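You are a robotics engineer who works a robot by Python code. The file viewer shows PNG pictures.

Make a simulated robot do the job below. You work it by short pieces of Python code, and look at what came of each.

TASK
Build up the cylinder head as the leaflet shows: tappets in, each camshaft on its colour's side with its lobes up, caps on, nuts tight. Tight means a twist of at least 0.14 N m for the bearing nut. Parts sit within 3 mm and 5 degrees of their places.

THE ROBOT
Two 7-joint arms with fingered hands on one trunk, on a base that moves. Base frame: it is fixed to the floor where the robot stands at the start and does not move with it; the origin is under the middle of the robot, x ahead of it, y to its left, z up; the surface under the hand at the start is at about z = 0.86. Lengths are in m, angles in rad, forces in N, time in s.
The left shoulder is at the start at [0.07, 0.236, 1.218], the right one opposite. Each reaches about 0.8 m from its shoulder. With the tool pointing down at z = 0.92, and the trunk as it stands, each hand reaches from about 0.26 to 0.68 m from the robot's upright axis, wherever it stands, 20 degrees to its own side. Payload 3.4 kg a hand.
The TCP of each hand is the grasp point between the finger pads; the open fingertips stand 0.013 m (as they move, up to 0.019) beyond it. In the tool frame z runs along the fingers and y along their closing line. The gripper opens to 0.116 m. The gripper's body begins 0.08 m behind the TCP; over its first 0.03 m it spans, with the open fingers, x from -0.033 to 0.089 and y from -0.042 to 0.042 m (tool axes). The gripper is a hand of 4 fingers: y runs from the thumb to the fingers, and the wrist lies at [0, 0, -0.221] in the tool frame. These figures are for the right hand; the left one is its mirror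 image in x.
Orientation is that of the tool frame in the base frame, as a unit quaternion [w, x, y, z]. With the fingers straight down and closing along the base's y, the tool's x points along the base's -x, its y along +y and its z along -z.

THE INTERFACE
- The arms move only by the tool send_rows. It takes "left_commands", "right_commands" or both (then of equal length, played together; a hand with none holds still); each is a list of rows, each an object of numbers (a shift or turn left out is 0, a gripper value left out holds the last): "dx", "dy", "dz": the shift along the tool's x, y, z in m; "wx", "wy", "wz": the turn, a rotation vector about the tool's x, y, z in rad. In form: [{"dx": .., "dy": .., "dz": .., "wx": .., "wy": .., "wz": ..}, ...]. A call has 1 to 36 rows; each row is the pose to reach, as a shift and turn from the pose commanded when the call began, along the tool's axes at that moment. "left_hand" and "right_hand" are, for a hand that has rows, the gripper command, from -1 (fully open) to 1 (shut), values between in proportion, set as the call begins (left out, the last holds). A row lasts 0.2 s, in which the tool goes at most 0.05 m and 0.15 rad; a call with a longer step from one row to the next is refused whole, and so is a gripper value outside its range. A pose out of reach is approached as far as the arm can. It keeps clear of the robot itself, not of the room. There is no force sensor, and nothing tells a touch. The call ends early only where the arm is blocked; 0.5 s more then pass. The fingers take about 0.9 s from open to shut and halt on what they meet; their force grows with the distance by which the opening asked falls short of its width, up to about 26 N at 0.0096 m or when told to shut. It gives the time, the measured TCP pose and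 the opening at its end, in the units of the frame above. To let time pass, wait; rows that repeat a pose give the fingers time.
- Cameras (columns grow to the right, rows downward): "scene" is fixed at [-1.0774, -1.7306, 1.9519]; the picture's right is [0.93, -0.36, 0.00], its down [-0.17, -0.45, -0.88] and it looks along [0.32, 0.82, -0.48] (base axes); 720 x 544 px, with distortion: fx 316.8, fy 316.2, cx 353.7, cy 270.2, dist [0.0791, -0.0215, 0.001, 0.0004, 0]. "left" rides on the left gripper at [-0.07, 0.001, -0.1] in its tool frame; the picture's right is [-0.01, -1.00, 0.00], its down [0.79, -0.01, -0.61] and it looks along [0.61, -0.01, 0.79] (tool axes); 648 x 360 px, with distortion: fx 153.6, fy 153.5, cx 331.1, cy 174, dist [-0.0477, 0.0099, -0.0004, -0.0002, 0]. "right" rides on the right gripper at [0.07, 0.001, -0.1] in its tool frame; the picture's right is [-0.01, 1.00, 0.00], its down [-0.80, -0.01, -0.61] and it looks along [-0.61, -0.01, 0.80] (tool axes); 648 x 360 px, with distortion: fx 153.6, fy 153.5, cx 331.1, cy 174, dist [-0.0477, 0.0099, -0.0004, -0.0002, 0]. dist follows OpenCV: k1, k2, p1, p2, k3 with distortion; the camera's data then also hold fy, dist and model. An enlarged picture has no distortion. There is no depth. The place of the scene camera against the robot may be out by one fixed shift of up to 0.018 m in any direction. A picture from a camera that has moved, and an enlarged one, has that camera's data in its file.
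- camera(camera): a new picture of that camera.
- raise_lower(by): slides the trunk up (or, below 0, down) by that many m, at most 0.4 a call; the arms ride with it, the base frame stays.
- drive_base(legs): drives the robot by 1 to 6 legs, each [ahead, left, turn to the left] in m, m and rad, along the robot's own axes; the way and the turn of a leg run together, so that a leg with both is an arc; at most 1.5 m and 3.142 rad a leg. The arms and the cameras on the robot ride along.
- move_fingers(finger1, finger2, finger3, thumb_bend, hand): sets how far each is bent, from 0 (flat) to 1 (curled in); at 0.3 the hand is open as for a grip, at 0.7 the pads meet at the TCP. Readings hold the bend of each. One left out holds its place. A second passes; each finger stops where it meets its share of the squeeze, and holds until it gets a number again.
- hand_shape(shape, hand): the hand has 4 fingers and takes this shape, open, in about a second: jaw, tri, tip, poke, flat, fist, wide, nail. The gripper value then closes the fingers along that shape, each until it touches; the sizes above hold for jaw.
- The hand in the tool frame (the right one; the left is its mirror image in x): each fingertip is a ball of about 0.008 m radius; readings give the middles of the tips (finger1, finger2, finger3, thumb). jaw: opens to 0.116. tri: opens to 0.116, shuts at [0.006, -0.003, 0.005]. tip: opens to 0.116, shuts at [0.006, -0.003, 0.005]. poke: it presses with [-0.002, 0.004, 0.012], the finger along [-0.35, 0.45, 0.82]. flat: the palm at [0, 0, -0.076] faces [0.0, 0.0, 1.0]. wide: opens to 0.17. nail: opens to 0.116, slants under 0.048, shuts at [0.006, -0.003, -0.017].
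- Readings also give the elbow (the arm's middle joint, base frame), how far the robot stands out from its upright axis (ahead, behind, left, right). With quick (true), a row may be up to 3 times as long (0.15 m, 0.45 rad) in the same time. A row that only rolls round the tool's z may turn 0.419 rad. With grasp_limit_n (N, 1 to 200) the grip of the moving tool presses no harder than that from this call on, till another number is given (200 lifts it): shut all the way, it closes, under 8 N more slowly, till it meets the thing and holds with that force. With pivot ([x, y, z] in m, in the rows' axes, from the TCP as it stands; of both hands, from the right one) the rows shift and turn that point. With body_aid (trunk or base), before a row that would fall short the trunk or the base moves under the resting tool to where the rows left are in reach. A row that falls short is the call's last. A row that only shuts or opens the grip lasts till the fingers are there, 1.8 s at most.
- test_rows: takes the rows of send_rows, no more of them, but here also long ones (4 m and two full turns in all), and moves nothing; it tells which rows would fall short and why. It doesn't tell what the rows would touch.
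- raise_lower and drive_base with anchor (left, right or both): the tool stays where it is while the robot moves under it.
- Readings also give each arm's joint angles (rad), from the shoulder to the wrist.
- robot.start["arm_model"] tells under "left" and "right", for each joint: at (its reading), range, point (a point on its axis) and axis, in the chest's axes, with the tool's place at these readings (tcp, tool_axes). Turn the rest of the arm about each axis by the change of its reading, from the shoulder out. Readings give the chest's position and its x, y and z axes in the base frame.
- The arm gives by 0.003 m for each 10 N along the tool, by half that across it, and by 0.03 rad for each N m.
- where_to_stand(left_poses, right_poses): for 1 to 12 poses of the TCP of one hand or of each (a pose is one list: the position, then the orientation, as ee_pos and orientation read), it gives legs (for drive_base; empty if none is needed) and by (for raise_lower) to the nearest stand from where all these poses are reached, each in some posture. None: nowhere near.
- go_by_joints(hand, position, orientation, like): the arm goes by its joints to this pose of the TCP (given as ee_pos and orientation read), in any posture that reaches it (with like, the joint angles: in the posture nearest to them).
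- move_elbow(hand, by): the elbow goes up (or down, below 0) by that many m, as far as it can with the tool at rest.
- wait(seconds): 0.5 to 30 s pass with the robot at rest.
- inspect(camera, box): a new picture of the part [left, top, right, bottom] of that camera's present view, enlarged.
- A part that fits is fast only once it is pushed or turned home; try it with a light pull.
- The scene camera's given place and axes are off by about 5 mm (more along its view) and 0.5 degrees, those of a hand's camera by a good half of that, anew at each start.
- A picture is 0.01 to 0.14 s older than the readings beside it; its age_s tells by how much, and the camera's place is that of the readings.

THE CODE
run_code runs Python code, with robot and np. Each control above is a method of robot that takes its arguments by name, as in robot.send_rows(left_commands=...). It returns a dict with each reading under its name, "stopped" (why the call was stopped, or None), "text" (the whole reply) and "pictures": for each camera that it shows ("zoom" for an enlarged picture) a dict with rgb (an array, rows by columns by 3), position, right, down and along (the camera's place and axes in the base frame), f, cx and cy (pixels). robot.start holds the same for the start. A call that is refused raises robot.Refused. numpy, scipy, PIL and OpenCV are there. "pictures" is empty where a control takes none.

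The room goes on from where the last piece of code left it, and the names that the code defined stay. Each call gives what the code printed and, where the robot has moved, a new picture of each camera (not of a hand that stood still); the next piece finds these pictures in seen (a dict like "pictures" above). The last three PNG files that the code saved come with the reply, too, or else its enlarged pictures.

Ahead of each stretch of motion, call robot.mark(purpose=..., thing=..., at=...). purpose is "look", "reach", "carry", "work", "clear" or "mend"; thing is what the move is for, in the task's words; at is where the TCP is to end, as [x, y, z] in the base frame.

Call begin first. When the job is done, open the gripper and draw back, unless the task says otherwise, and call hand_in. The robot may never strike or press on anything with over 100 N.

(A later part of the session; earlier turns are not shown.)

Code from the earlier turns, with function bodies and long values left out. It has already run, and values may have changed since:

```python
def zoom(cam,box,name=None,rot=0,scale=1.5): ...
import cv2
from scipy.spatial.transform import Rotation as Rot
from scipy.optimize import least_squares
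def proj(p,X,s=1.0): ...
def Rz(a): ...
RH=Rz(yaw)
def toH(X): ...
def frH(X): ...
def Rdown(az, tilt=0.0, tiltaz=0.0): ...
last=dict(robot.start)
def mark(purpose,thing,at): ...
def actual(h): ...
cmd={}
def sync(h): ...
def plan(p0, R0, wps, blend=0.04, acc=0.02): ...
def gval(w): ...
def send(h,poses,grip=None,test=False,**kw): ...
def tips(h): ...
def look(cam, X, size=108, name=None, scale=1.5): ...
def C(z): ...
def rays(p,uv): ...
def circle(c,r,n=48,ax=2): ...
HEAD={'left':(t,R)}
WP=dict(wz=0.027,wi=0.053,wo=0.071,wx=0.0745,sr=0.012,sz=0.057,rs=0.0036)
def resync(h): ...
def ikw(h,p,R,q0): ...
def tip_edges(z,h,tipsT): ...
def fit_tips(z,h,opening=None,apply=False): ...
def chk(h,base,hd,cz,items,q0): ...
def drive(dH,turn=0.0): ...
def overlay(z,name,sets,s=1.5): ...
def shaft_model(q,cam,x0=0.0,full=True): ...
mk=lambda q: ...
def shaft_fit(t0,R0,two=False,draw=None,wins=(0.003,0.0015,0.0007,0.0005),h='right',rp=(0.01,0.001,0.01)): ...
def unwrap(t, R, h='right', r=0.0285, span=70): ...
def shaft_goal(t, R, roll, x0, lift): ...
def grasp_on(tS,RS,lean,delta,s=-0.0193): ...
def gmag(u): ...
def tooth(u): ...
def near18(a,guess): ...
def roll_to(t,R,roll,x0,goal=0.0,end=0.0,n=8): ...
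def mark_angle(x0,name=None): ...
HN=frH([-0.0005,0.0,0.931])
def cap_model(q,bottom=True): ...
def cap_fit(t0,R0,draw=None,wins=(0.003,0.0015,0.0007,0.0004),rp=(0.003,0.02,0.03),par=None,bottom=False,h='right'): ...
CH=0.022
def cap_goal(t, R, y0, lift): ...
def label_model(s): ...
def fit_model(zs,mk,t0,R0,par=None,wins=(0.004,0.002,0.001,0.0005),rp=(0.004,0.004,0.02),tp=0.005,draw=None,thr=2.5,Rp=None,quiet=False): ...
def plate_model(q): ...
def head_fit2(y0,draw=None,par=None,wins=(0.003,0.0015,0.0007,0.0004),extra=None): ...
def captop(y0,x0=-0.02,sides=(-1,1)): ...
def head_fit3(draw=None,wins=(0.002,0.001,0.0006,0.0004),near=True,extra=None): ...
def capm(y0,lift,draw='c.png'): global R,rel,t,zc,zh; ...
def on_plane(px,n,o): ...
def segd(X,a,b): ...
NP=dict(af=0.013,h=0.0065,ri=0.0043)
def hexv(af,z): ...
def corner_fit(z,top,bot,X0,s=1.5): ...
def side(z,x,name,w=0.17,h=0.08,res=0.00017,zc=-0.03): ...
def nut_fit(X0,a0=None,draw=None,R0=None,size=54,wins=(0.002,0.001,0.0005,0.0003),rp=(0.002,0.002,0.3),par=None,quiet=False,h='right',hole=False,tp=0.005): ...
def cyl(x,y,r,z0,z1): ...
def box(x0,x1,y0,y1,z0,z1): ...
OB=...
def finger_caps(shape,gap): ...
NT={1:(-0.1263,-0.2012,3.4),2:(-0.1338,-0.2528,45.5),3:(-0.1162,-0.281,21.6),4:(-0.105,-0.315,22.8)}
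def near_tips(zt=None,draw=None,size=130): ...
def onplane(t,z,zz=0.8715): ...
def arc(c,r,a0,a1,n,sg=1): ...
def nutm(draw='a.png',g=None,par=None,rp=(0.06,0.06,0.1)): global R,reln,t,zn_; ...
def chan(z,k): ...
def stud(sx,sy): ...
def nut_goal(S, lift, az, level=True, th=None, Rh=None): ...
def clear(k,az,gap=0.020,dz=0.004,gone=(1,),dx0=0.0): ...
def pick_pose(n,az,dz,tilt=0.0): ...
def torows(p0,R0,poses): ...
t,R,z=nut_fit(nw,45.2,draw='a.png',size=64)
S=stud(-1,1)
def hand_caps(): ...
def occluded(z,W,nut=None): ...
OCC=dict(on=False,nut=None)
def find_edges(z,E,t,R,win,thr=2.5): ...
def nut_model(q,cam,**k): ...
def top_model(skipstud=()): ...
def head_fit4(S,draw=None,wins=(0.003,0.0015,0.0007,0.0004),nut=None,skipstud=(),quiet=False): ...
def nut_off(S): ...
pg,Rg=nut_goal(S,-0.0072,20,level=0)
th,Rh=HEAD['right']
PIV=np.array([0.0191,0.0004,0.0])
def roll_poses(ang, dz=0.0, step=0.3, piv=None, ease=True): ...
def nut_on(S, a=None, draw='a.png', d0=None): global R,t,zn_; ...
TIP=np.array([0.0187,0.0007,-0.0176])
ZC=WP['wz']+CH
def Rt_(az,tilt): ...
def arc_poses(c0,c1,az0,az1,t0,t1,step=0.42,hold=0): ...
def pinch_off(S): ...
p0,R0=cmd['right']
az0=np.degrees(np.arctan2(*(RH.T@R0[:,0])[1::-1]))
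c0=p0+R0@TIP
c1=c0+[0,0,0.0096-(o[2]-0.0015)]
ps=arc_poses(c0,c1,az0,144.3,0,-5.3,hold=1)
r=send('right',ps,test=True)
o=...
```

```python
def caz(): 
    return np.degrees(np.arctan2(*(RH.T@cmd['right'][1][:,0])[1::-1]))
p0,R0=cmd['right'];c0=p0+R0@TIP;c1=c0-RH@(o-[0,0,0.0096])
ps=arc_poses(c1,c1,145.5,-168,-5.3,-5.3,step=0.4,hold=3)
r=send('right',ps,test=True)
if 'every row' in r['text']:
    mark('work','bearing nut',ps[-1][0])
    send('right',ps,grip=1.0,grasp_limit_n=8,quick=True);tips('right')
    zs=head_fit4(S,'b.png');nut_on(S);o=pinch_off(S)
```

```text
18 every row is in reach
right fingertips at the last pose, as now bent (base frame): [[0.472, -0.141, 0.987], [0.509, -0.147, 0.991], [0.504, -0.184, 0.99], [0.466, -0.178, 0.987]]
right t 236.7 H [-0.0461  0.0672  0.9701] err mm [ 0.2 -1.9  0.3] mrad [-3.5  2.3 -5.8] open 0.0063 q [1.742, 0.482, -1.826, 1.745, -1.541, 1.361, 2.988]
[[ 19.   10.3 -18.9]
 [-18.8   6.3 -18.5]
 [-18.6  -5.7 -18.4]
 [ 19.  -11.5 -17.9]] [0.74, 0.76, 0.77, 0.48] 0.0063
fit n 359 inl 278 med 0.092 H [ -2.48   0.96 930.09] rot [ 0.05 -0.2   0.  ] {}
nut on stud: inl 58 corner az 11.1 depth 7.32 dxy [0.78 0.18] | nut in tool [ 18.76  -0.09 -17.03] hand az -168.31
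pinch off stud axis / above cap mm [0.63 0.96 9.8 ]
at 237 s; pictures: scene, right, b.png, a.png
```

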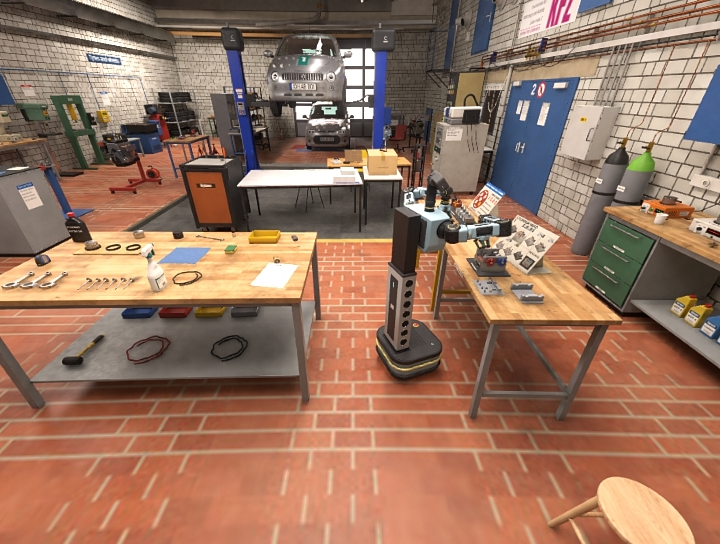

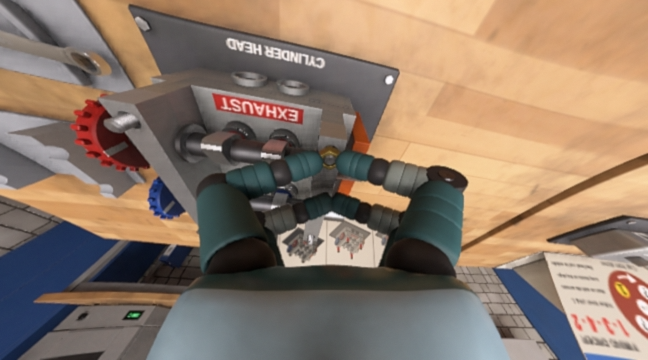

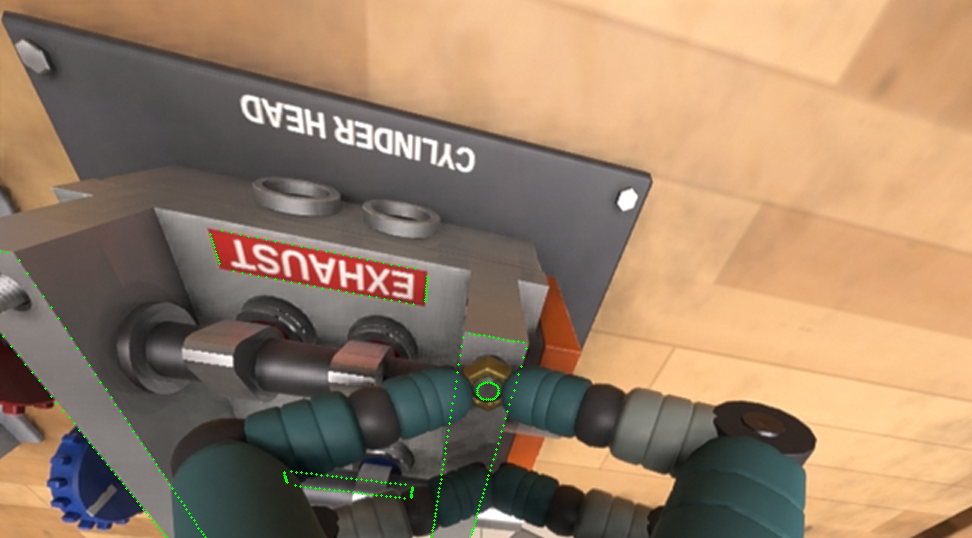

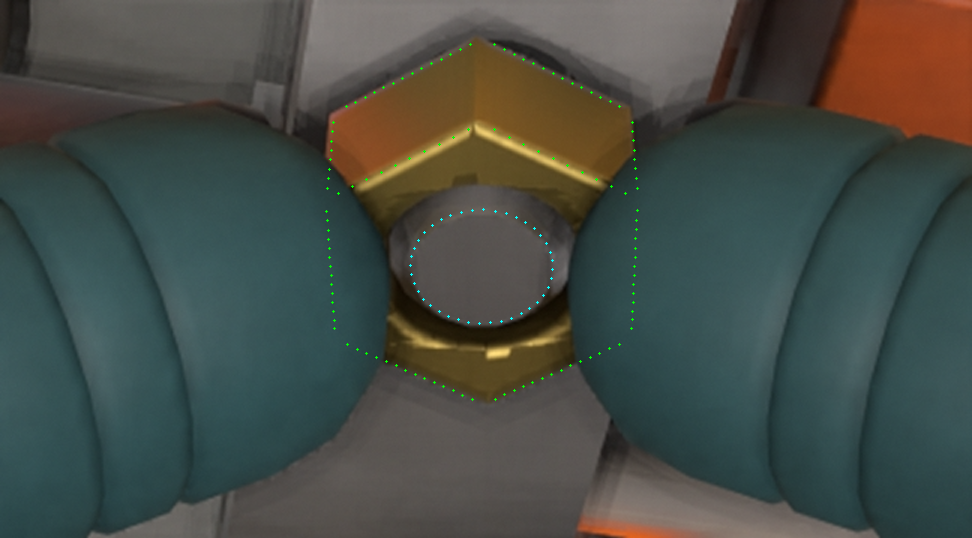

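```python
def nut_on(S,a=None,draw='a.png',d0=None):
    global t,R,zn_
    th,Rh=HEAD['right'];pos,Rt=actual('right');z=look('right',th+Rh@S,64);zn_=z;cam=C(z)['position'];best=None;Et=[(*circle([0,0,0],WP['rs'],40),'mag')]
    OCC.update(on=False)
    for a_ in([a] if a is not None else range(0,60,12)):
      for d_ in([d0] if d0 is not None else(0.006,0.008,0.010)):
        x=np.array([np.radians(a_),d_,0,0])
        def pose(x): return th+Rh@(S+[x[2],x[3],NP['h']-x[1]]),Rh@Rz(x[0]),th+Rh@(S+[x[2],x[3],0])
        for win in(0.001,0.0006,0.0003):
            t_,R_,ts=pose(x);E=nut_model(NP,R_.T@(cam-t_),thru=False);e=find_edges(z,E,t_,R_,win,4);X=np.vstack([k[0] for k in E]);e2=find_edges(z,Et,ts,Rh,min(win,0.0006),2)
            if len(e)<8 or len(e2)<4: break
            def f(y):
                t_,R_,ts=pose(y);res=lambda P_,e:((proj(C(z),P_[e[:,0].astype(int)])-e[:,1:3])*e[:,3:5]).sum(1)/e[:,5]
                return np.r_[res(X@R_.T+t_,e),res(Et[0][0]@Rh.T+ts,e2),y[2:]*0.3]
            s=least_squares(f,x,loss='cauchy',f_scale=win/5,x_scale=[0.1,0.001,0.001,0.001]);x=s.x
        else:
            sc=(np.abs(s.fun)<0.0001).sum()
            if best is None or sc>best[0]: best=(sc,x,X)
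    sc,x,X=best;t,R,ts=pose(x);ha=np.degrees(np.arctan2(*(Rh.T@Rt[:,0])[1::-1]))
    print('nut on stud: inl',sc,'corner az',round(np.degrees(x[0])%60,1),'depth',round(x[1]*1000,2),'dxy',np.round(x[2:]*1000,2),'| nut in tool',np.round(Rt.T@(t-pos)*1000,2),'hand az',round(ha,2),'lag',round((np.degrees(x[0])-ha+30)%60-30,1))
    if draw: overlay(z,draw,[(X@R.T+t,(0,255,0)),(Et[0][0]@Rh.T+ts,(0,255,255))])
    return np.degrees(x[0])%60,x[1]
ca,dep=nut_on(S)
def stroke(S,ca,o,azhi=168,azlo=-164,tilt=-5.3,h=0.0096,lim=8,gap=0.021):
    p0,R0=cmd['right'];c0=p0+R0@TIP;c1=c0-RH@((o-[0,0,h])*[0.6,0.6,0.8]);a0=caz();a1=ca+60*np.floor((azhi-ca)/60)
    t0=np.degrees(np.arcsin(R0[2,0]))
    mark('work','bearing nut',c1-Rt_(azlo,tilt)@TIP)
    send('right',arc_poses(c0,c1,a0,a1,t0,tilt,step=0.44,hold=1),grip=gval(gap),quick=True)
    send('right',arc_poses(c1,c1,a1,azlo,tilt,tilt,step=0.4,hold=3),grip=1.0,grasp_limit_n=lim,quick=True);tips('right')
    head_fit4(S,None);r=nut_on(S);return (*r,pinch_off(S))
print(np.degrees(np.arcsin(cmd['right'][1][2,0])))
ca,dep,o=stroke(S,ca,o)
```

```text
nut on stud: inl 91 corner az 12.2 depth 6.66 dxy [0.24 0.07] | nut in tool [ 19.26  -0.09 -17.73] hand az -168.31 lag 0.5
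-5.300000000000001
right t 240.9 H [-0.0533  0.0465  0.9716] err mm [ 0.2 -3.1  1.9] mrad [-2.7 -2.9 -4.6] open 0.0211 q [1.655, 0.501, -1.712, 1.754, -1.58, 1.531, -2.253]
right t 245.3 H [-0.0455  0.0667  0.9715] err mm [ 1.4 -3.3  1.8] mrad [-7.4  4.1 -6.1] open 0.0046 q [1.745, 0.485, -1.815, 1.745, -1.534, 1.37, 2.913]
[[ 19.   13.  -17.6]
 [-19.8   6.6 -19.1]
 [-19.   -4.3 -17.8]
 [ 19.1  -9.9 -18.2]] [0.72, 0.76, 0.77, 0.48] 0.0046
fit n 355 inl 271 med 0.085 H [ -2.     0.27 931.53] rot [-0.06 -0.1  -0.11] {}
nut on stud: inl 86 corner az 20.4 depth 7.58 dxy [0.26 0.06] | nut in tool [ 19.16   1.36 -16.79] hand az -164.21 lag 4.6
pinch off stud axis / above cap mm [ 0.82 -0.47  9.81]
at 245 s; pictures: scene, right, a.png
```

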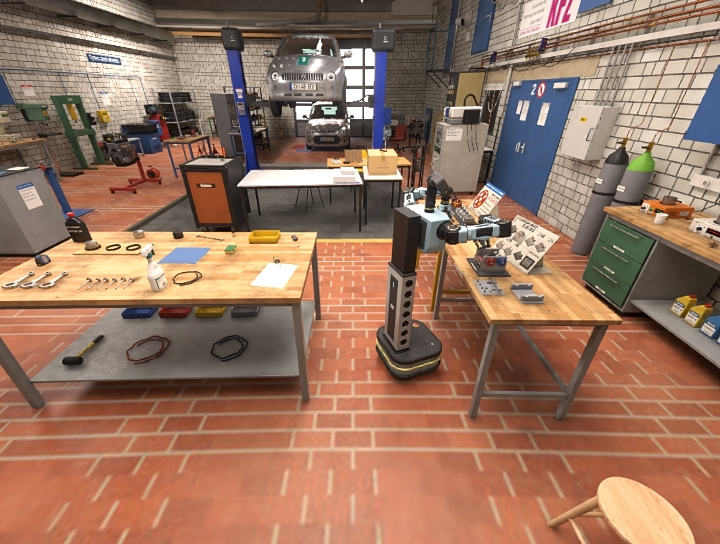

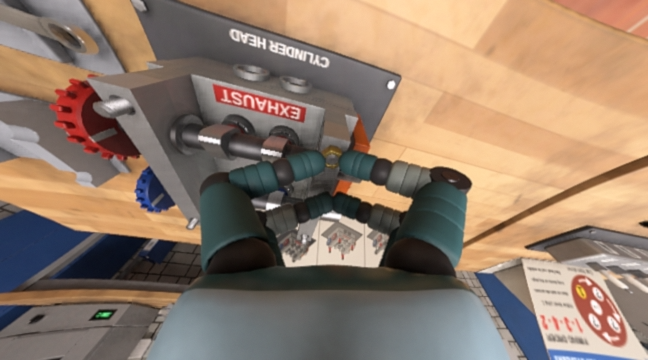

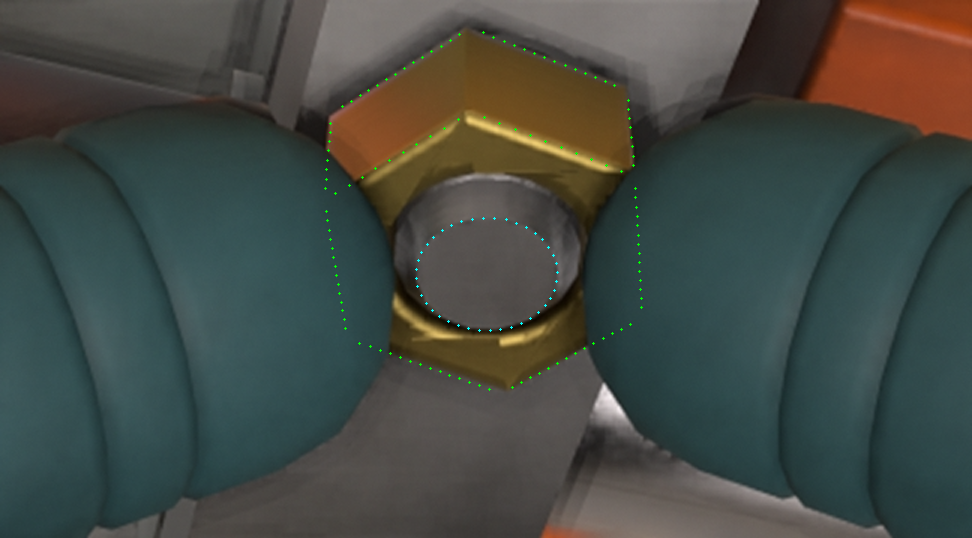

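```python
ca,dep,o=stroke(S,ca,o)
if dep<0.0093: ca,dep,o=stroke(S,ca,o)
```

```text
right t 249.6 H [-0.05    0.0505  0.9699] err mm [ 2.  -1.3  0.4] mrad [-2.4  0.1 -1.6] open 0.0203 q [1.653, 0.499, -1.712, 1.751, -1.59, 1.522, -2.4]
right t 254.2 H [-0.0462  0.067   0.973 ] err mm [ 1.3 -3.2  3.5] mrad [-4.3  3.6 -8.3] open 0.0044 q [1.751, 0.485, -1.815, 1.751, -1.531, 1.368, 2.92]
[[ 19.2   9.8 -18.7]
 [-20.    7.2 -18. ]
 [-19.1  -6.4 -17.9]
 [ 19.1  -9.8 -19.6]] [0.74, 0.76, 0.76, 0.48] 0.0044
fit n 331 inl 256 med 0.094 H [ -1.58  -0.13 931.52] rot [-0.16 -0.09 -0.06] {}
nut on stud: inl 68 corner az 18.7 depth 8.48 dxy [ 0.26 -0.08] | nut in tool [ 18.6    0.23 -14.24] hand az -164.41 lag 3.1
pinch off stud axis / above cap mm [-0.24  0.26 11.41]
right t 258.5 H [-0.0519  0.0492  0.9699] err mm [ 0.3 -2.1  1.8] mrad [-8.6 -1.  -0.5] open 0.0207 q [1.632, 0.496, -1.707, 1.747, -1.606, 1.527, -2.37]
right t 262.9 H [-0.0456  0.0678  0.9705] err mm [ 1.7 -2.3  2.4] mrad [-6.5 -4.1 -6.4] open 0.0056 q [1.735, 0.485, -1.806, 1.752, -1.552, 1.374, 2.923]
[[ 18.3  12.2 -19.3]
 [-18.7   5.3 -18.4]
 [-18.7  -6.1 -18.4]
 [ 19.3 -12.5 -17.4]] [0.73, 0.76, 0.76, 0.48] 0.0056
fit n 345 inl 278 med 0.09 H [ -1.37   0.16 931.9 ] rot [ 0.08 -0.17 -0.12] {}
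nut on stud: inl 82 corner az 20.6 depth 9.31 dxy [0.06 0.61] | nut in tool [ 18.87   0.48 -16.68] hand az -164.21 lag 4.8
pinch off stud axis / above cap mm [0.08 0.86 8.17]
at 263 s; pictures: scene, a.png
```

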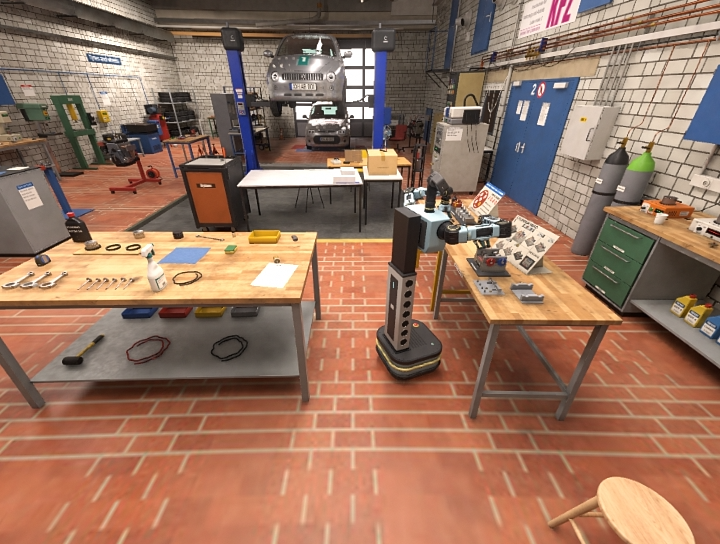

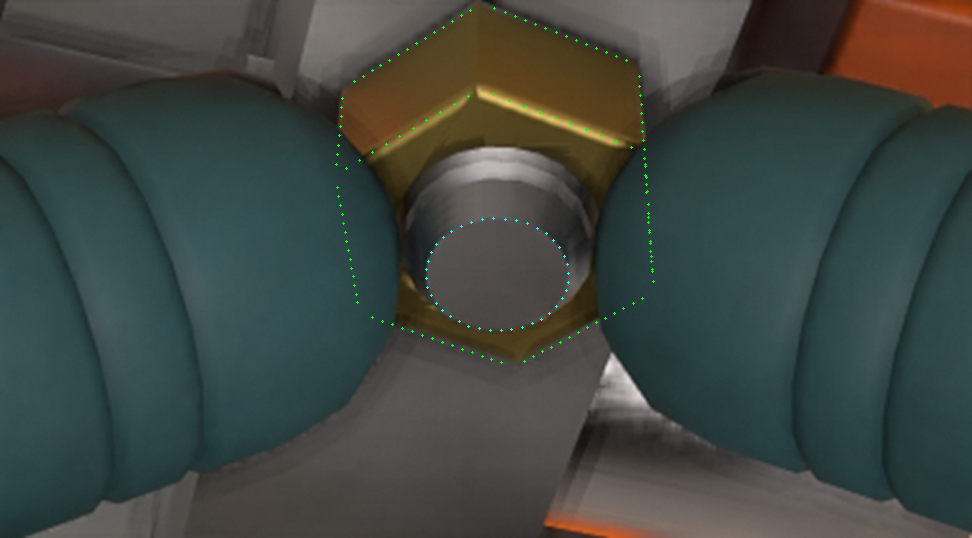

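```python
ca,dep,o=stroke(S,ca,o,lim=200,h=0.0088)
zs_=look('scene',HN+RH@S,26,'b.png',1.3)
```

```text
right t 267.2 H [-0.0504  0.0485  0.9692] err mm [ 1.5 -2.8  0.7] mrad [-5.3 -2.4 -3.9] open 0.0207 q [1.649, 0.503, -1.712, 1.756, -1.595, 1.522, -2.398]
right t 272.6 H [-0.0481  0.0668  0.9712] err mm [-0.7 -2.8  2.7] mrad [-6.8  3.4  2.6] open 0.0035 q [1.744, 0.485, -1.812, 1.751, -1.534, 1.372, 2.909]
[[ 19.3   9.9 -18.7]
 [-19.2   4.8 -18.4]
 [-19.4  -5.4 -19. ]
 [ 19.5 -10.3 -18.9]] [0.74, 0.77, 0.77, 0.48] 0.0035
fit n 319 inl 244 med 0.089 H [ -1.74  -0.36 930.61] rot [ 0.03 -0.19 -0.14] {}
nut on stud: inl 71 corner az 11.8 depth 10.31 dxy [0.07 0.22] | nut in tool [ 17.15   0.26 -13.25] hand az -163.68 lag -4.5
pinch off stud axis / above cap mm [-1.89  0.12 10.44]
at 273 s; pictures: scene, a.png, b.png
```

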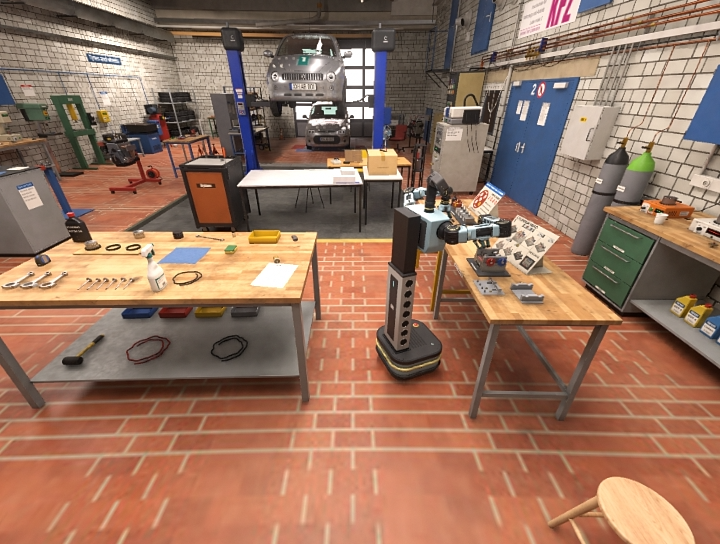

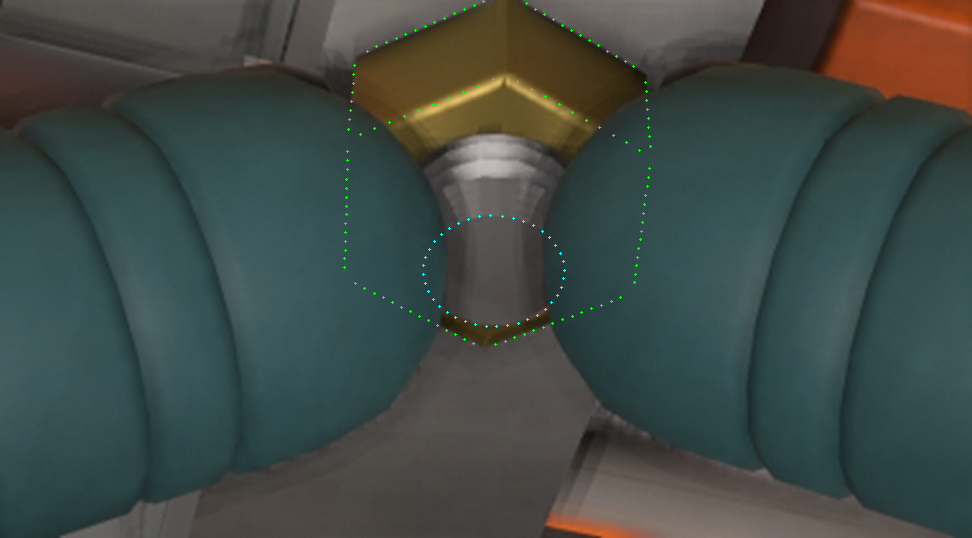

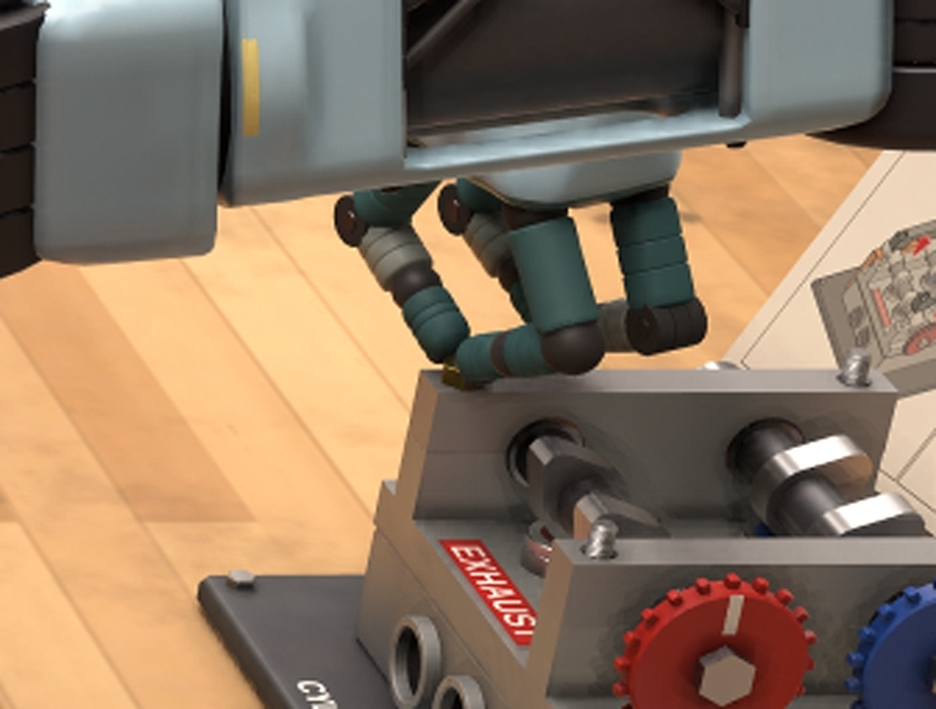

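```python
def hand_in_head():
    th,Rh=HEAD['right'];pos,Rt=actual('right');return Rh.T@(pos-th),Rh.T@Rt
def snap(): return zoom('right',[100,0,548,170]),last['right_joint angles']
def img_rot(za,zb):
    # turn of the camera between two pictures taken from almost the same place, from tracked bench features (base axes, deg)
    A=cv2.cvtColor(za['rgb'],cv2.COLOR_RGB2GRAY);B=cv2.cvtColor(zb['rgb'],cv2.COLOR_RGB2GRAY)
    p0=cv2.goodFeaturesToTrack(A,400,0.005,6,mask=(~chan(za,'teal')).astype(np.uint8));p1,st,er=cv2.calcOpticalFlowPyrLK(A,B,p0,None,winSize=(15,15))
    p0=p0[st[:,0]==1,0];p1=p1[st[:,0]==1,0];za['cam']='right';pa=C(za);o=pa['position']
    X=lambda q:(lambda D:o+D*((0.866-o[2])/D[:,2])[:,None])(rays(pa,q))[:,:2]
    a,b=X(p0),X(p1);ok=(np.linalg.norm(a-o[:2],axis=1)<0.45)&(np.linalg.norm(a-b,axis=1)<0.02)
    Hh=toH(np.c_[a,a[:,0]*0].T).T if False else (np.c_[a,0*a[:,0]]-frH([0,0,0]))@RH;ok&=(Hh[:,0]>-0.195)
    Mx,inl=cv2.estimateAffinePartial2D(b[ok]*1000,a[ok]*1000,ransacReprojThreshold=0.3)
    return round(float(np.degrees(np.arctan2(Mx[1,0],Mx[0,0]))),3),int(inl.sum()),int(ok.sum())
h0=hand_in_head();s0=snap()
send('right',[cmd['right']],grip=gval(0.021));tips('right')
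head_fit4(S,None);ca,dep=nut_on(S);o=pinch_off(S);h1=hand_in_head();s1=snap()
print('hand moved',(h1[0]-h0[0])*1000,'turned deg',np.degrees(Rot.from_matrix(h1[1]@h0[1].T).as_rotvec()),np.array(s1[1])-s0[1]);print(img_rot(s0[0],s1[0]))
zs_=look('scene',HN+RH@S,26,'b.png',1.3)
```

```text
right t 273.7 H [-0.0463  0.0687  0.9711] err mm [ 1.1 -0.9  2.6] mrad [-5.2  0.9  1. ] open 0.0218 q [1.742, 0.487, -1.815, 1.752, -1.541, 1.368, 2.915]
[[ 19.5  19.3 -17.2]
 [-18.7  18.2 -18.2]
 [-18.9 -17.6 -17.9]
 [ 19.  -18.9 -17.7]] [0.67, 0.69, 0.68, 0.48] 0.0218
fit n 393 inl 308 med 0.093 H [ -0.95   1.63 932.53] rot [ 0.02 -0.18 -0.24] {}
nut on stud: inl 141 corner az 12.0 depth 10.21 dxy [0.03 0.1 ] | nut in tool [ 17.81   0.57 -15.47] hand az -163.68 lag -4.3
pinch off stud axis / above cap mm [-1.04 -0.07  8.38]
hand moved [ 0.8874 -0.1628 -1.9977] turned deg [ 0.1038 -0.15    0.0055] [-0.002  0.002 -0.003  0.001 -0.007 -0.004  0.006]
(-0.046, 99, 304)
at 274 s; pictures: scene, right, a.png, b.png
```

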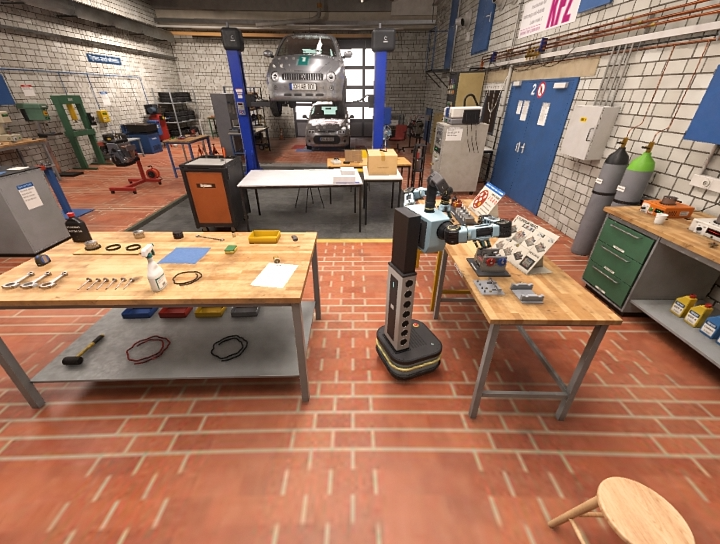

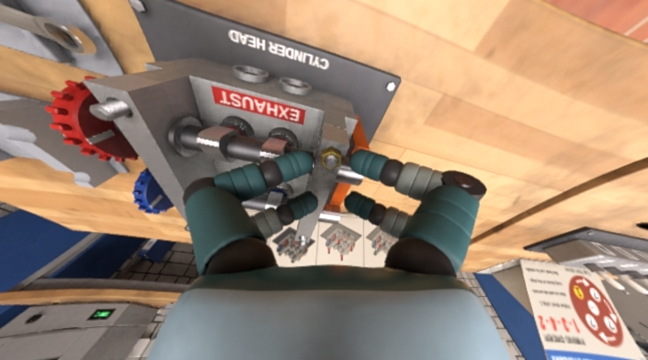

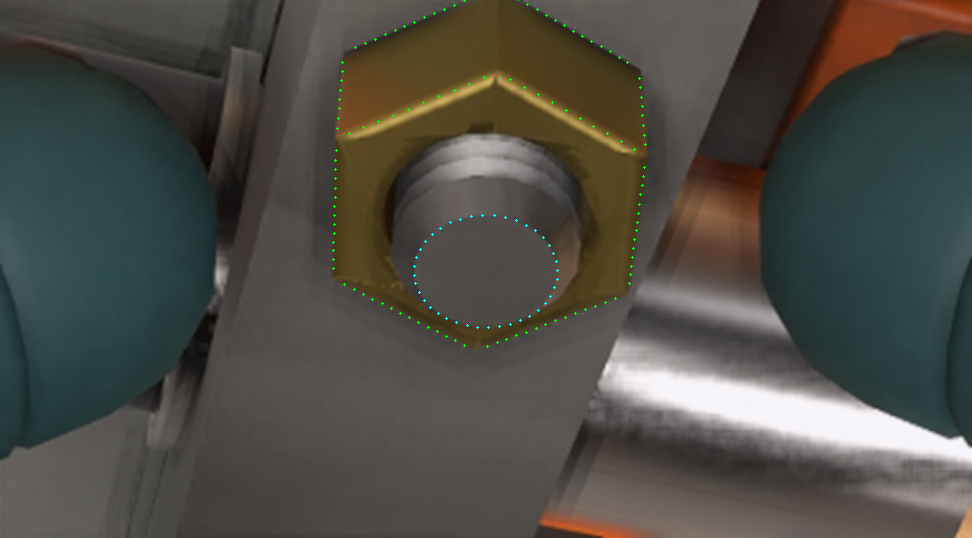

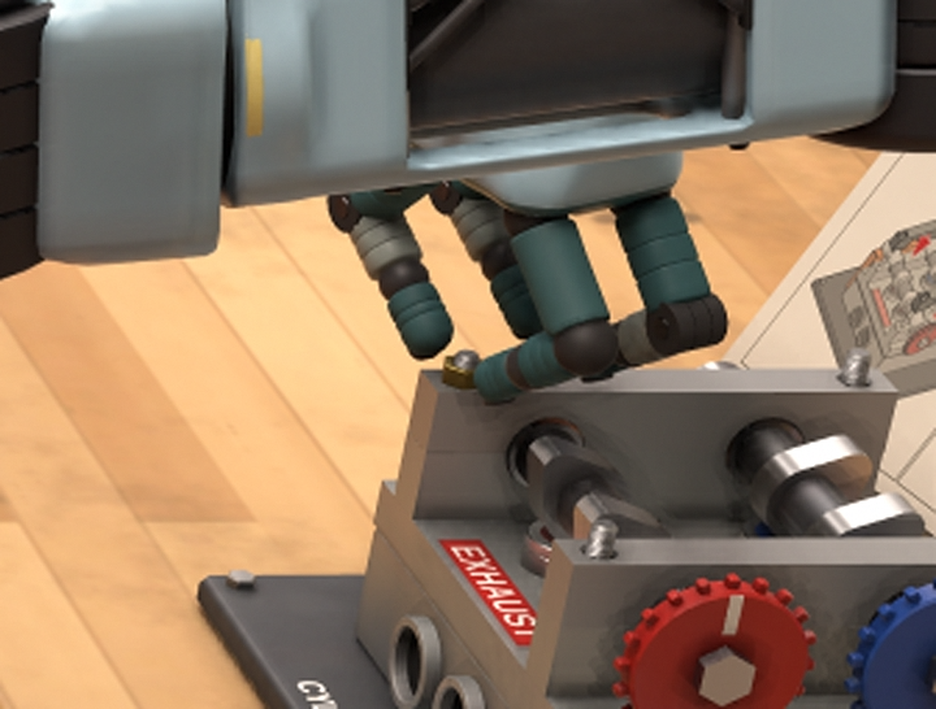

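```python
print('before',ca,dep)
ca2,dep2,o=stroke(S,ca,o,azhi=-40,azlo=ca-60-90,lim=13,h=0.009)
```

```text
before 11.971832680940016 0.010209380110919306
right t 275.7 H [-0.0783  0.0794  0.9701] err mm [ 1.1 -0.8  1. ] mrad [-6.7  3.8 -0.6] open 0.0218 q [1.637, 0.497, -1.71, 1.74, -1.47, 1.389, 0.867]
right t 278.5 H [-0.0498  0.0771  0.9737] err mm [ 1.1 -0.6  4.7] mrad [-4.5  2.2  4. ] open 0.0037 q [1.735, 0.49, -1.798, 1.747, -1.525, 1.344, 2.45]
[[ 18.8  11.  -17.3]
 [-18.6   6.2 -18.9]
 [-19.2  -4.6 -19.3]
 [ 19.  -10.2 -17.7]] [0.73, 0.77, 0.77, 0.49] 0.0037
fit n 225 inl 187 med 0.071 H [ -1.88   1.68 932.03] rot [0.02 0.12 0.03] {}
nut on stud: inl 82 corner az 10.4 depth 10.32 dxy [-0.07  0.44] | nut in tool [ 19.63   1.08 -12.71] hand az -137.81 lag 28.2
pinch off stud axis / above cap mm [ 0.54  0.5  11.18]
at 279 s; pictures: scene, right, a.png
```

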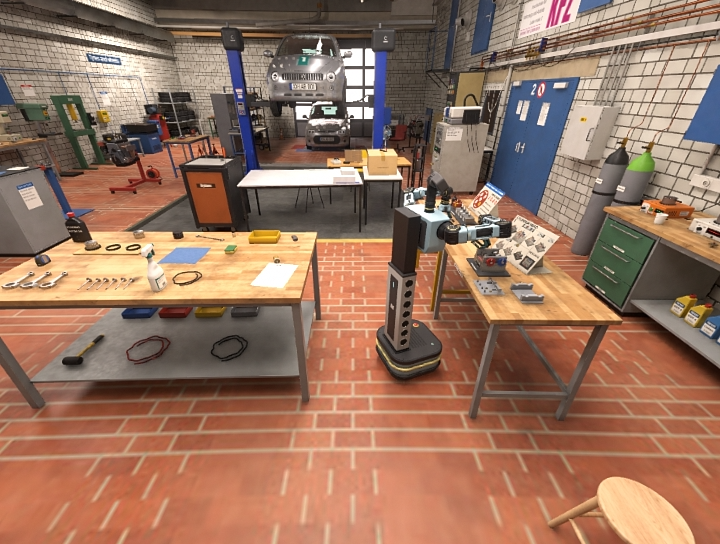

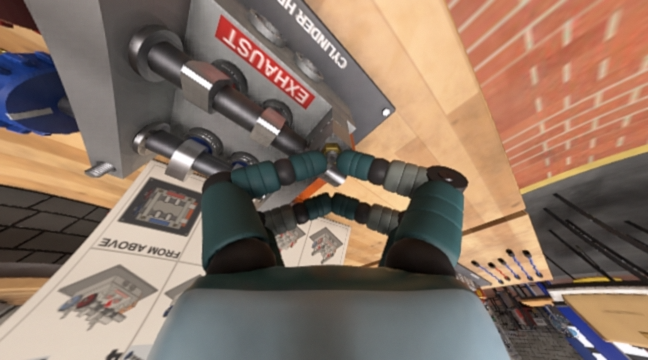

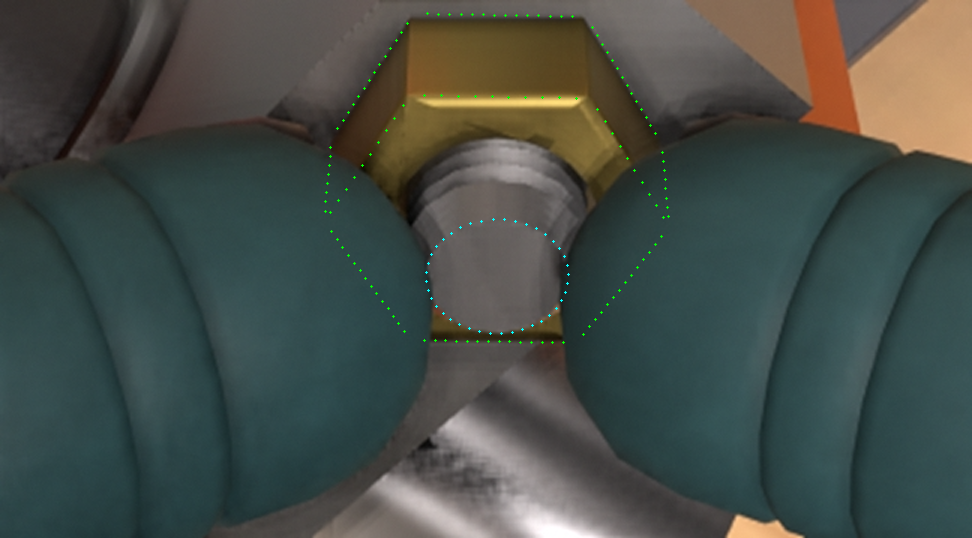

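```python
NUTAZ={(-1,1):ca2}
def clear(k,az,tilt=0,gap=0.020,dz=0.004,gone=(1,2),skip=()):
    x,y,_=NT[k];R_=RH.T@Rt_(az,tilt);ob={k_:v for k_,v in OB.items() if k_ not in skip};out=[]
    for j in NT:
        if j!=k and j not in gone: ob['n%d'%j]=cyl(NT[j][0],NT[j][1],0.0075,0.866,0.8715)
    for g_ in(gap,-0.002):
      for dx in(0,-0.038):
        for s in(1,-1):
            Q=[np.array([x,y,0.8715+dz])+R_@[dx,s*yy,-hh] for yy,hh,r in finger_caps('nail',g_ if dx else max(g_,0.004))]
            for nm,X in ob.items(): out.append((min(segd(X,Q[0],Q[1])-0.0085,segd(X,Q[1],Q[2])-0.0095),nm))
    return min(out)
for k,gone in((3,(1,2)),(4,(1,2)),(4,(1,2,3))):
  for tilt in(-5,-10,-15,-20):
    o_=[]
    for az0 in NT[k][2]+np.arange(-3,3)*60:
        for dl in(-12,-6,0,6,12):
            c,nm=clear(k,az0+dl,tilt,gone=gone,dz=0.0045)
            if c>0.0003: o_.append(f'{az0+dl:.0f}({dl:+.0f}):{c*1000:.1f}{nm}')
    print(k,gone,tilt,' '.join(o_))
```

```text
3 (1, 2) -5 
3 (1, 2) -10 
3 (1, 2) -15 -170(-12):0.7span -50(-12):0.7peg2 10(-12):1.1peg3 130(-12):2.1span 136(-6):0.9span
3 (1, 2) -20 -170(-12):1.9n4 -164(-6):1.2n4 -158(+0):0.4peg2 -152(+6):0.7peg2 -146(+12):1.9n4 -26(+12):1.3peg2 10(-12):1.2n4 16(-6):1.1n4 130(-12):3.3peg3 136(-6):3.6peg4 142(+0):0.8peg4
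4 (1, 2) -5 
4 (1, 2) -10 
4 (1, 2) -15 
4 (1, 2) -20 -169(-12):0.6span -151(+6):0.5span -145(+12):0.5span
4 (1, 2, 3) -5 
4 (1, 2, 3) -10 
4 (1, 2, 3) -15 
4 (1, 2, 3) -20 -169(-12):0.6span -151(+6):0.5span -145(+12):0.5span
at 279 s; pictures: none, as the robot has not moved
```

```python
for skip in((),('span',)):
 for k,gone in((3,(1,2)),(4,(1,2,3))):
  for tilt in((-25,-30,-35) if not skip else(0,-5,-10,-15)):
    o_=[]
    for az0 in NT[k][2]+np.arange(-3,3)*60:
        for dl in(-12,-6,0,6,12):
            c,nm=clear(k,az0+dl,tilt,gone=gone,dz=0.0045,skip=skip,gap=0.019)
            if c>0.0008: o_.append(f'{az0+dl:.0f}({dl:+.0f}):{c*1000:.1f}{nm}')
    print(skip,k,gone,tilt,' '.join(o_))
```

```text
() 3 (1, 2) -25 -170(-12):2.2n4 -146(+12):1.9n4 -26(+12):2.6peg4 10(-12):1.3n4 16(-6):1.2n4 22(+0):1.6n4 28(+6):2.0peg4 130(-12):2.7peg3 136(-6):4.4peg4 142(+0):1.4peg4
() 3 (1, 2) -30 -170(-12):1.1peg2 -146(+12):1.6n4 -26(+12):3.1peg4 10(-12):1.2n4 16(-6):1.1n4 22(+0):1.5n4 28(+6):2.2n4 130(-12):2.0peg3 136(-6):4.3peg3 142(+0):1.7peg4
() 3 (1, 2) -35 -146(+12):1.3n4 -26(+12):3.6peg4 10(-12):1.0n4 16(-6):1.0n4 22(+0):1.4n4 28(+6):2.2n4 130(-12):1.1peg3 136(-6):3.6peg3 142(+0):2.1peg4
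() 4 (1, 2, 3) -25 -169(-12):3.6span -163(-6):2.9span -157(+0):2.6span -151(+6):1.7peg3 -145(+12):1.0peg3 11(-12):1.6peg4 17(-6):1.9peg4 23(+0):1.6peg4
() 4 (1, 2, 3) -30 -169(-12):6.3span -163(-6):5.4peg3 -157(+0):2.4peg3 11(-12):4.6peg4 17(-6):4.5peg4 23(+0):2.6span
() 4 (1, 2, 3) -35 -169(-12):7.7peg3 -163(-6):3.9peg3 -157(+0):1.0peg3 11(-12):7.1span 17(-6):4.2span 23(+0):1.5span
('span',) 3 (1, 2) 0 -152(+6):1.7peg2 -146(+12):1.7peg2
('span',) 3 (1, 2) -5 -158(+0):1.5ribs -152(+6):1.5peg2 -146(+12):2.0peg2
('span',) 3 (1, 2) -10 -164(-6):1.3ribs -158(+0):1.5n4 -152(+6):1.3peg2 -146(+12):2.1peg2
('span',) 3 (1, 2) -15 -170(-12):2.1n4 -164(-6):1.6n4 -158(+0):1.2peg2 -152(+6):1.2peg2 -146(+12):2.3n4 10(-12):1.1peg3 130(-12):2.4ribs 136(-6):2.3ribs
('span',) 4 (1, 2, 3) 0 71(-12):3.3peg4
('span',) 4 (1, 2, 3) -5 -109(-12):1.5ribs 71(-12):4.2peg4 77(-6):1.1peg4
('span',) 4 (1, 2, 3) -10 -109(-12):1.4peg4 71(-12):5.0peg4 77(-6):1.9peg4
('span',) 4 (1, 2, 3) -15 -169(-12):2.4ribs -163(-6):2.4ribs -157(+0):2.3ribs -151(+6):2.4ribs -145(+12):2.3peg3 71(-12):5.8peg4 77(-6):2.7peg4
at 279 s; pictures: none, as the robot has not moved
```

```python
print([(az,round(clear(4,az,-27,gone=(1,2),dz=0.0045,gap=0.019)[0]*1000,1),clear(4,az,-27,gone=(1,2),dz=0.0045,gap=0.019)[1]) for az in(8,11,14,17,20,23)])
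def pick_pose(n,az,dz,tilt=0.0):
    Rn=Rt_(az,tilt);return n+[0,0,dz]-Rn@TIP,Rn
p,Rt=resync('right');n=frH([NT[4][0]+0.001,NT[4][1],0.8715]);azp,tl=17,-27
g,Rn=pick_pose(n,azp,0.021,tl)
wp=[(p+[0,0,0.025],None,0.015,0.25),(frH([-0.07,-0.04,1.03]),Rt_(-80,-5),0.04,0.25),(frH([-0.10,-0.2,1.0]),Rt_(-10,-15),0.045,0.25),(g+RH@[0.0,0.01,0.04],Rn,0.04,0.25),(g,None,0.015)]
ps=[cmd['right']]+plan(*cmd['right'],wp,0.03)
r=send('right',ps+[(g-[0,0,0.018],Rn)],test=True)
if 'every row' in r['text']:
    mark('clear','bearing nut',p+[0,0,0.025]);send('right',[cmd['right']],grip=gval(0.019),grasp_limit_n=5)
    mark('reach','bearing nut',g-[0,0,0.017])
    send('right',ps[1:],quick=True);tips('right')
    pos,Rt=actual('right')
    t,R,z=nut_fit(n,NT[4][2],draw='a.png',wins=(0.003,0.0015,0.0006,0.0003));print('nut off pinch',RH.T@(t-pos-Rt@TIP)*1000,RH.T@(onplane(t,z)-pos-Rt@TIP)*1000)
    T_=near_tips(-0.0176,'b.png')
    z1=look('scene',n+[0,0,0.01],26,'c.png',1.3)
```

```text
[(8, np.float64(2.4), 'n3'), (11, np.float64(2.0), 'n3'), (14, np.float64(1.6), 'n3'), (17, np.float64(1.4), 'n3'), (20, np.float64(1.3), 'n3'), (23, np.float64(1.2), 'n3')]
22 every row is in reach
right fingertips at the last pose, as now bent (base frame): [[0.293, -0.507, 0.872], [0.26, -0.499, 0.89], [0.261, -0.488, 0.89], [0.295, -0.486, 0.872]]
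right t 279.8 H [-0.0487  0.0767  0.9719] err mm [-0.3  1.2 -0.7] mrad [ 1.4  0.4 -5.4] open 0.0188 q [1.731, 0.49, -1.799, 1.749, -1.531, 1.34, 2.457]
right t 285.1 H [-0.1315 -0.3197  0.8829] err mm [-3.7  1.8 -2.5] mrad [ 1.   0.3 -7.6] open 0.0193 q [1.407, 1.604, -1.829, 2.04, -1.527, 1.6, -1.059]
[[ 19.   17.5 -16.8]
 [-19.4  16.9 -17.5]
 [-18.6 -18.1 -17.8]
 [ 18.8 -17.  -16.4]] [0.68, 0.69, 0.69, 0.48] 0.0193
nut inl 122 / 160 H [-102.91 -314.51  871.61] corner az 22.9 axis [-0.08  0.  ] {}
nut off pinch [  4.7219  -1.1518 -18.4402] [  4.6021  -1.1907 -18.5468]
near tips seen [[18.64, 18.68, -17.6, 7.93], [18.7, -17.38, -17.6, 7.88]]
at 285 s; pictures: scene, right, a.png, b.png, c.png
```

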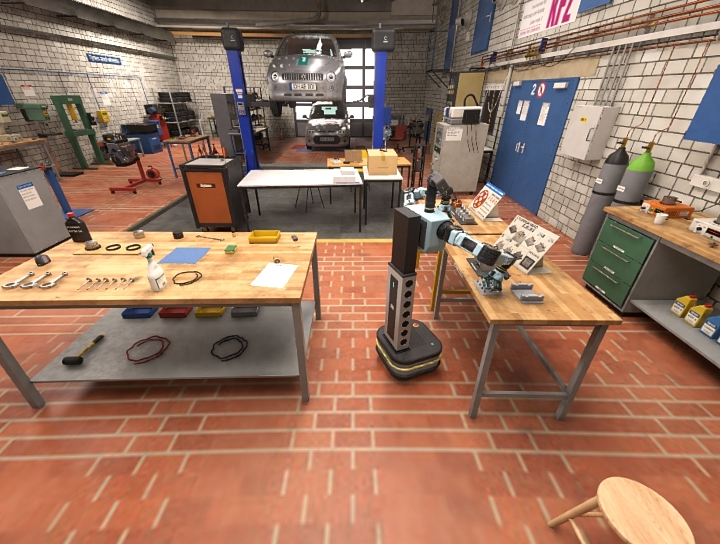

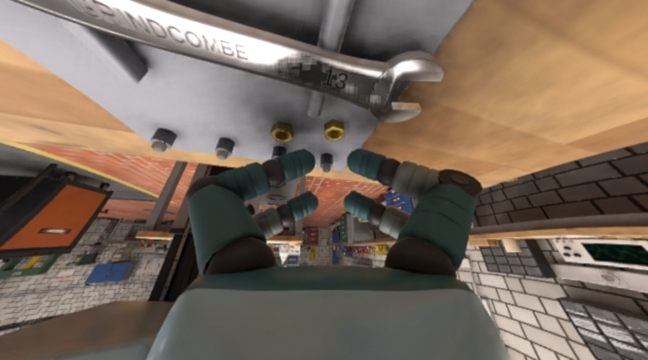

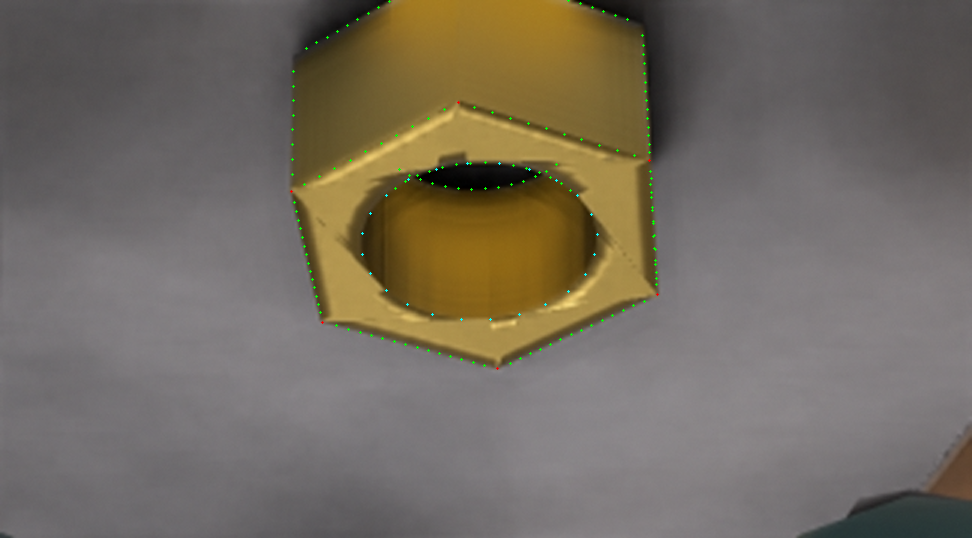

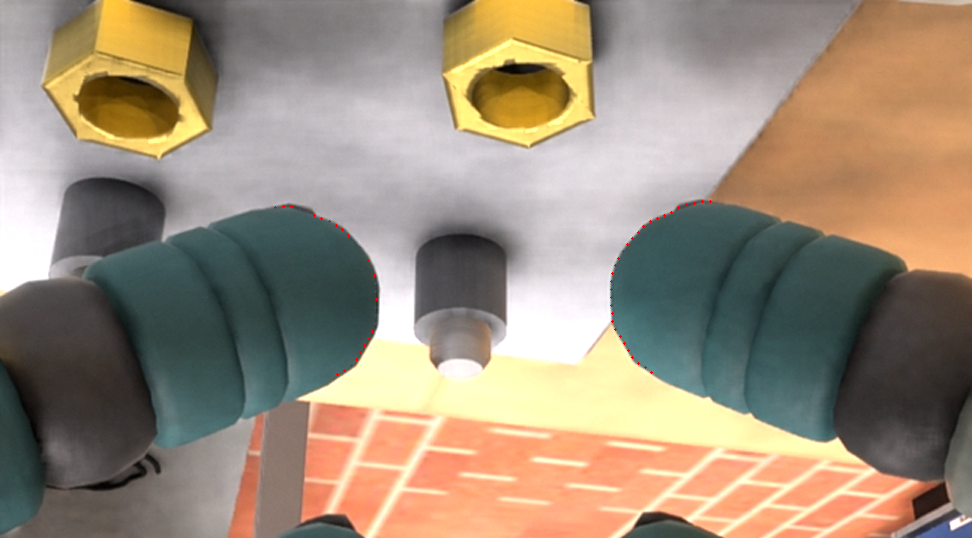

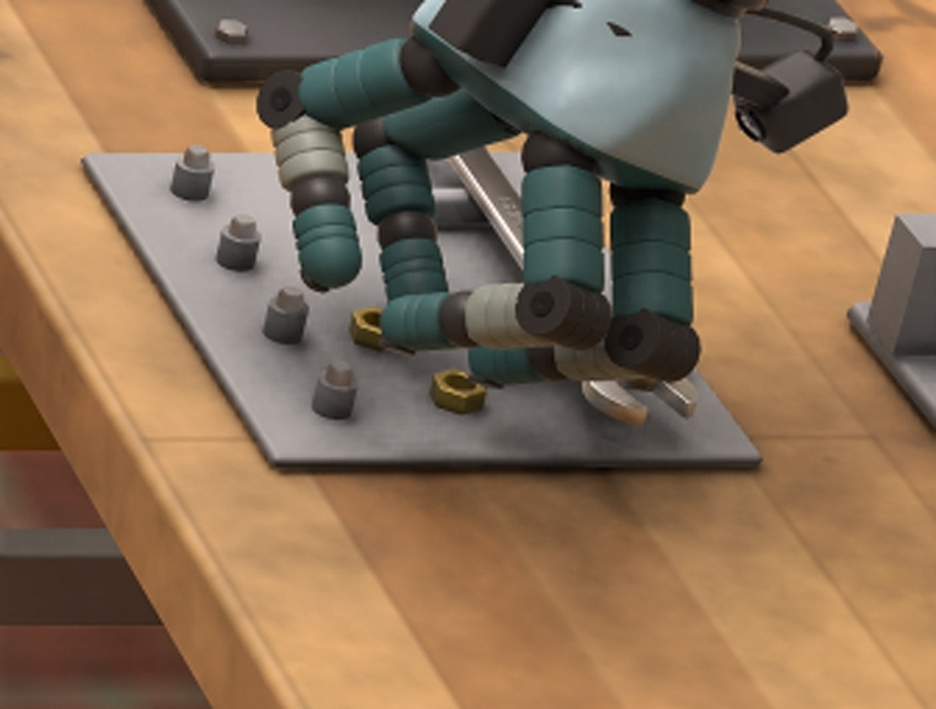

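```python
pos,Rt=sync('right');nw=(t+onplane(t,z))/2
g,Rn=pick_pose(nw+Rdown(18)[:,0]*0.001,18,0.0045,tl)
send('right',[(g+[0,0,dz]+RH@[-dx,0,0],Rn) for dz,dx in((0.012,0.002),(0.007,0),(0.002,0),(0,0))]);tips('right')
pos,Rt=actual('right')
t,R,z=nut_fit(nw,22.9,draw='a.png',size=64);print('nut off pinch',Rdown(18).T@(t-pos-Rt@TIP)*1000,Rdown(18).T@(onplane(t,z)-pos-Rt@TIP)*1000)
z2=look('right',pos+Rt@[0.01,0,-0.014],160,'b.png')
z1=look('scene',n+[0,0,0.01],26,'c.png',1.3)
```

```text
right t 286.2 H [-0.1265 -0.3229  0.8693] err mm [-0.8 -1.7  0.4] mrad [1.7 0.6 2.9] open 0.0193 q [1.382, 1.567, -1.843, 1.998, -1.543, 1.567, -1.093]
[[ 19.   17.5 -16.8]
 [-19.4  16.9 -17.5]
 [-18.6 -18.1 -17.8]
 [ 18.8 -17.  -16.4]] [0.68, 0.69, 0.69, 0.48] 0.0193
nut inl 129 / 160 H [-103.54 -316.14  871.71] corner az 23.0 axis [-0.08 -0.  ] {}
nut off pinch [-0.7382  0.0387  4.754 ] [-1.0639  0.0379  4.9615]
at 286 s; pictures: scene, right, a.png, b.png, c.png
```

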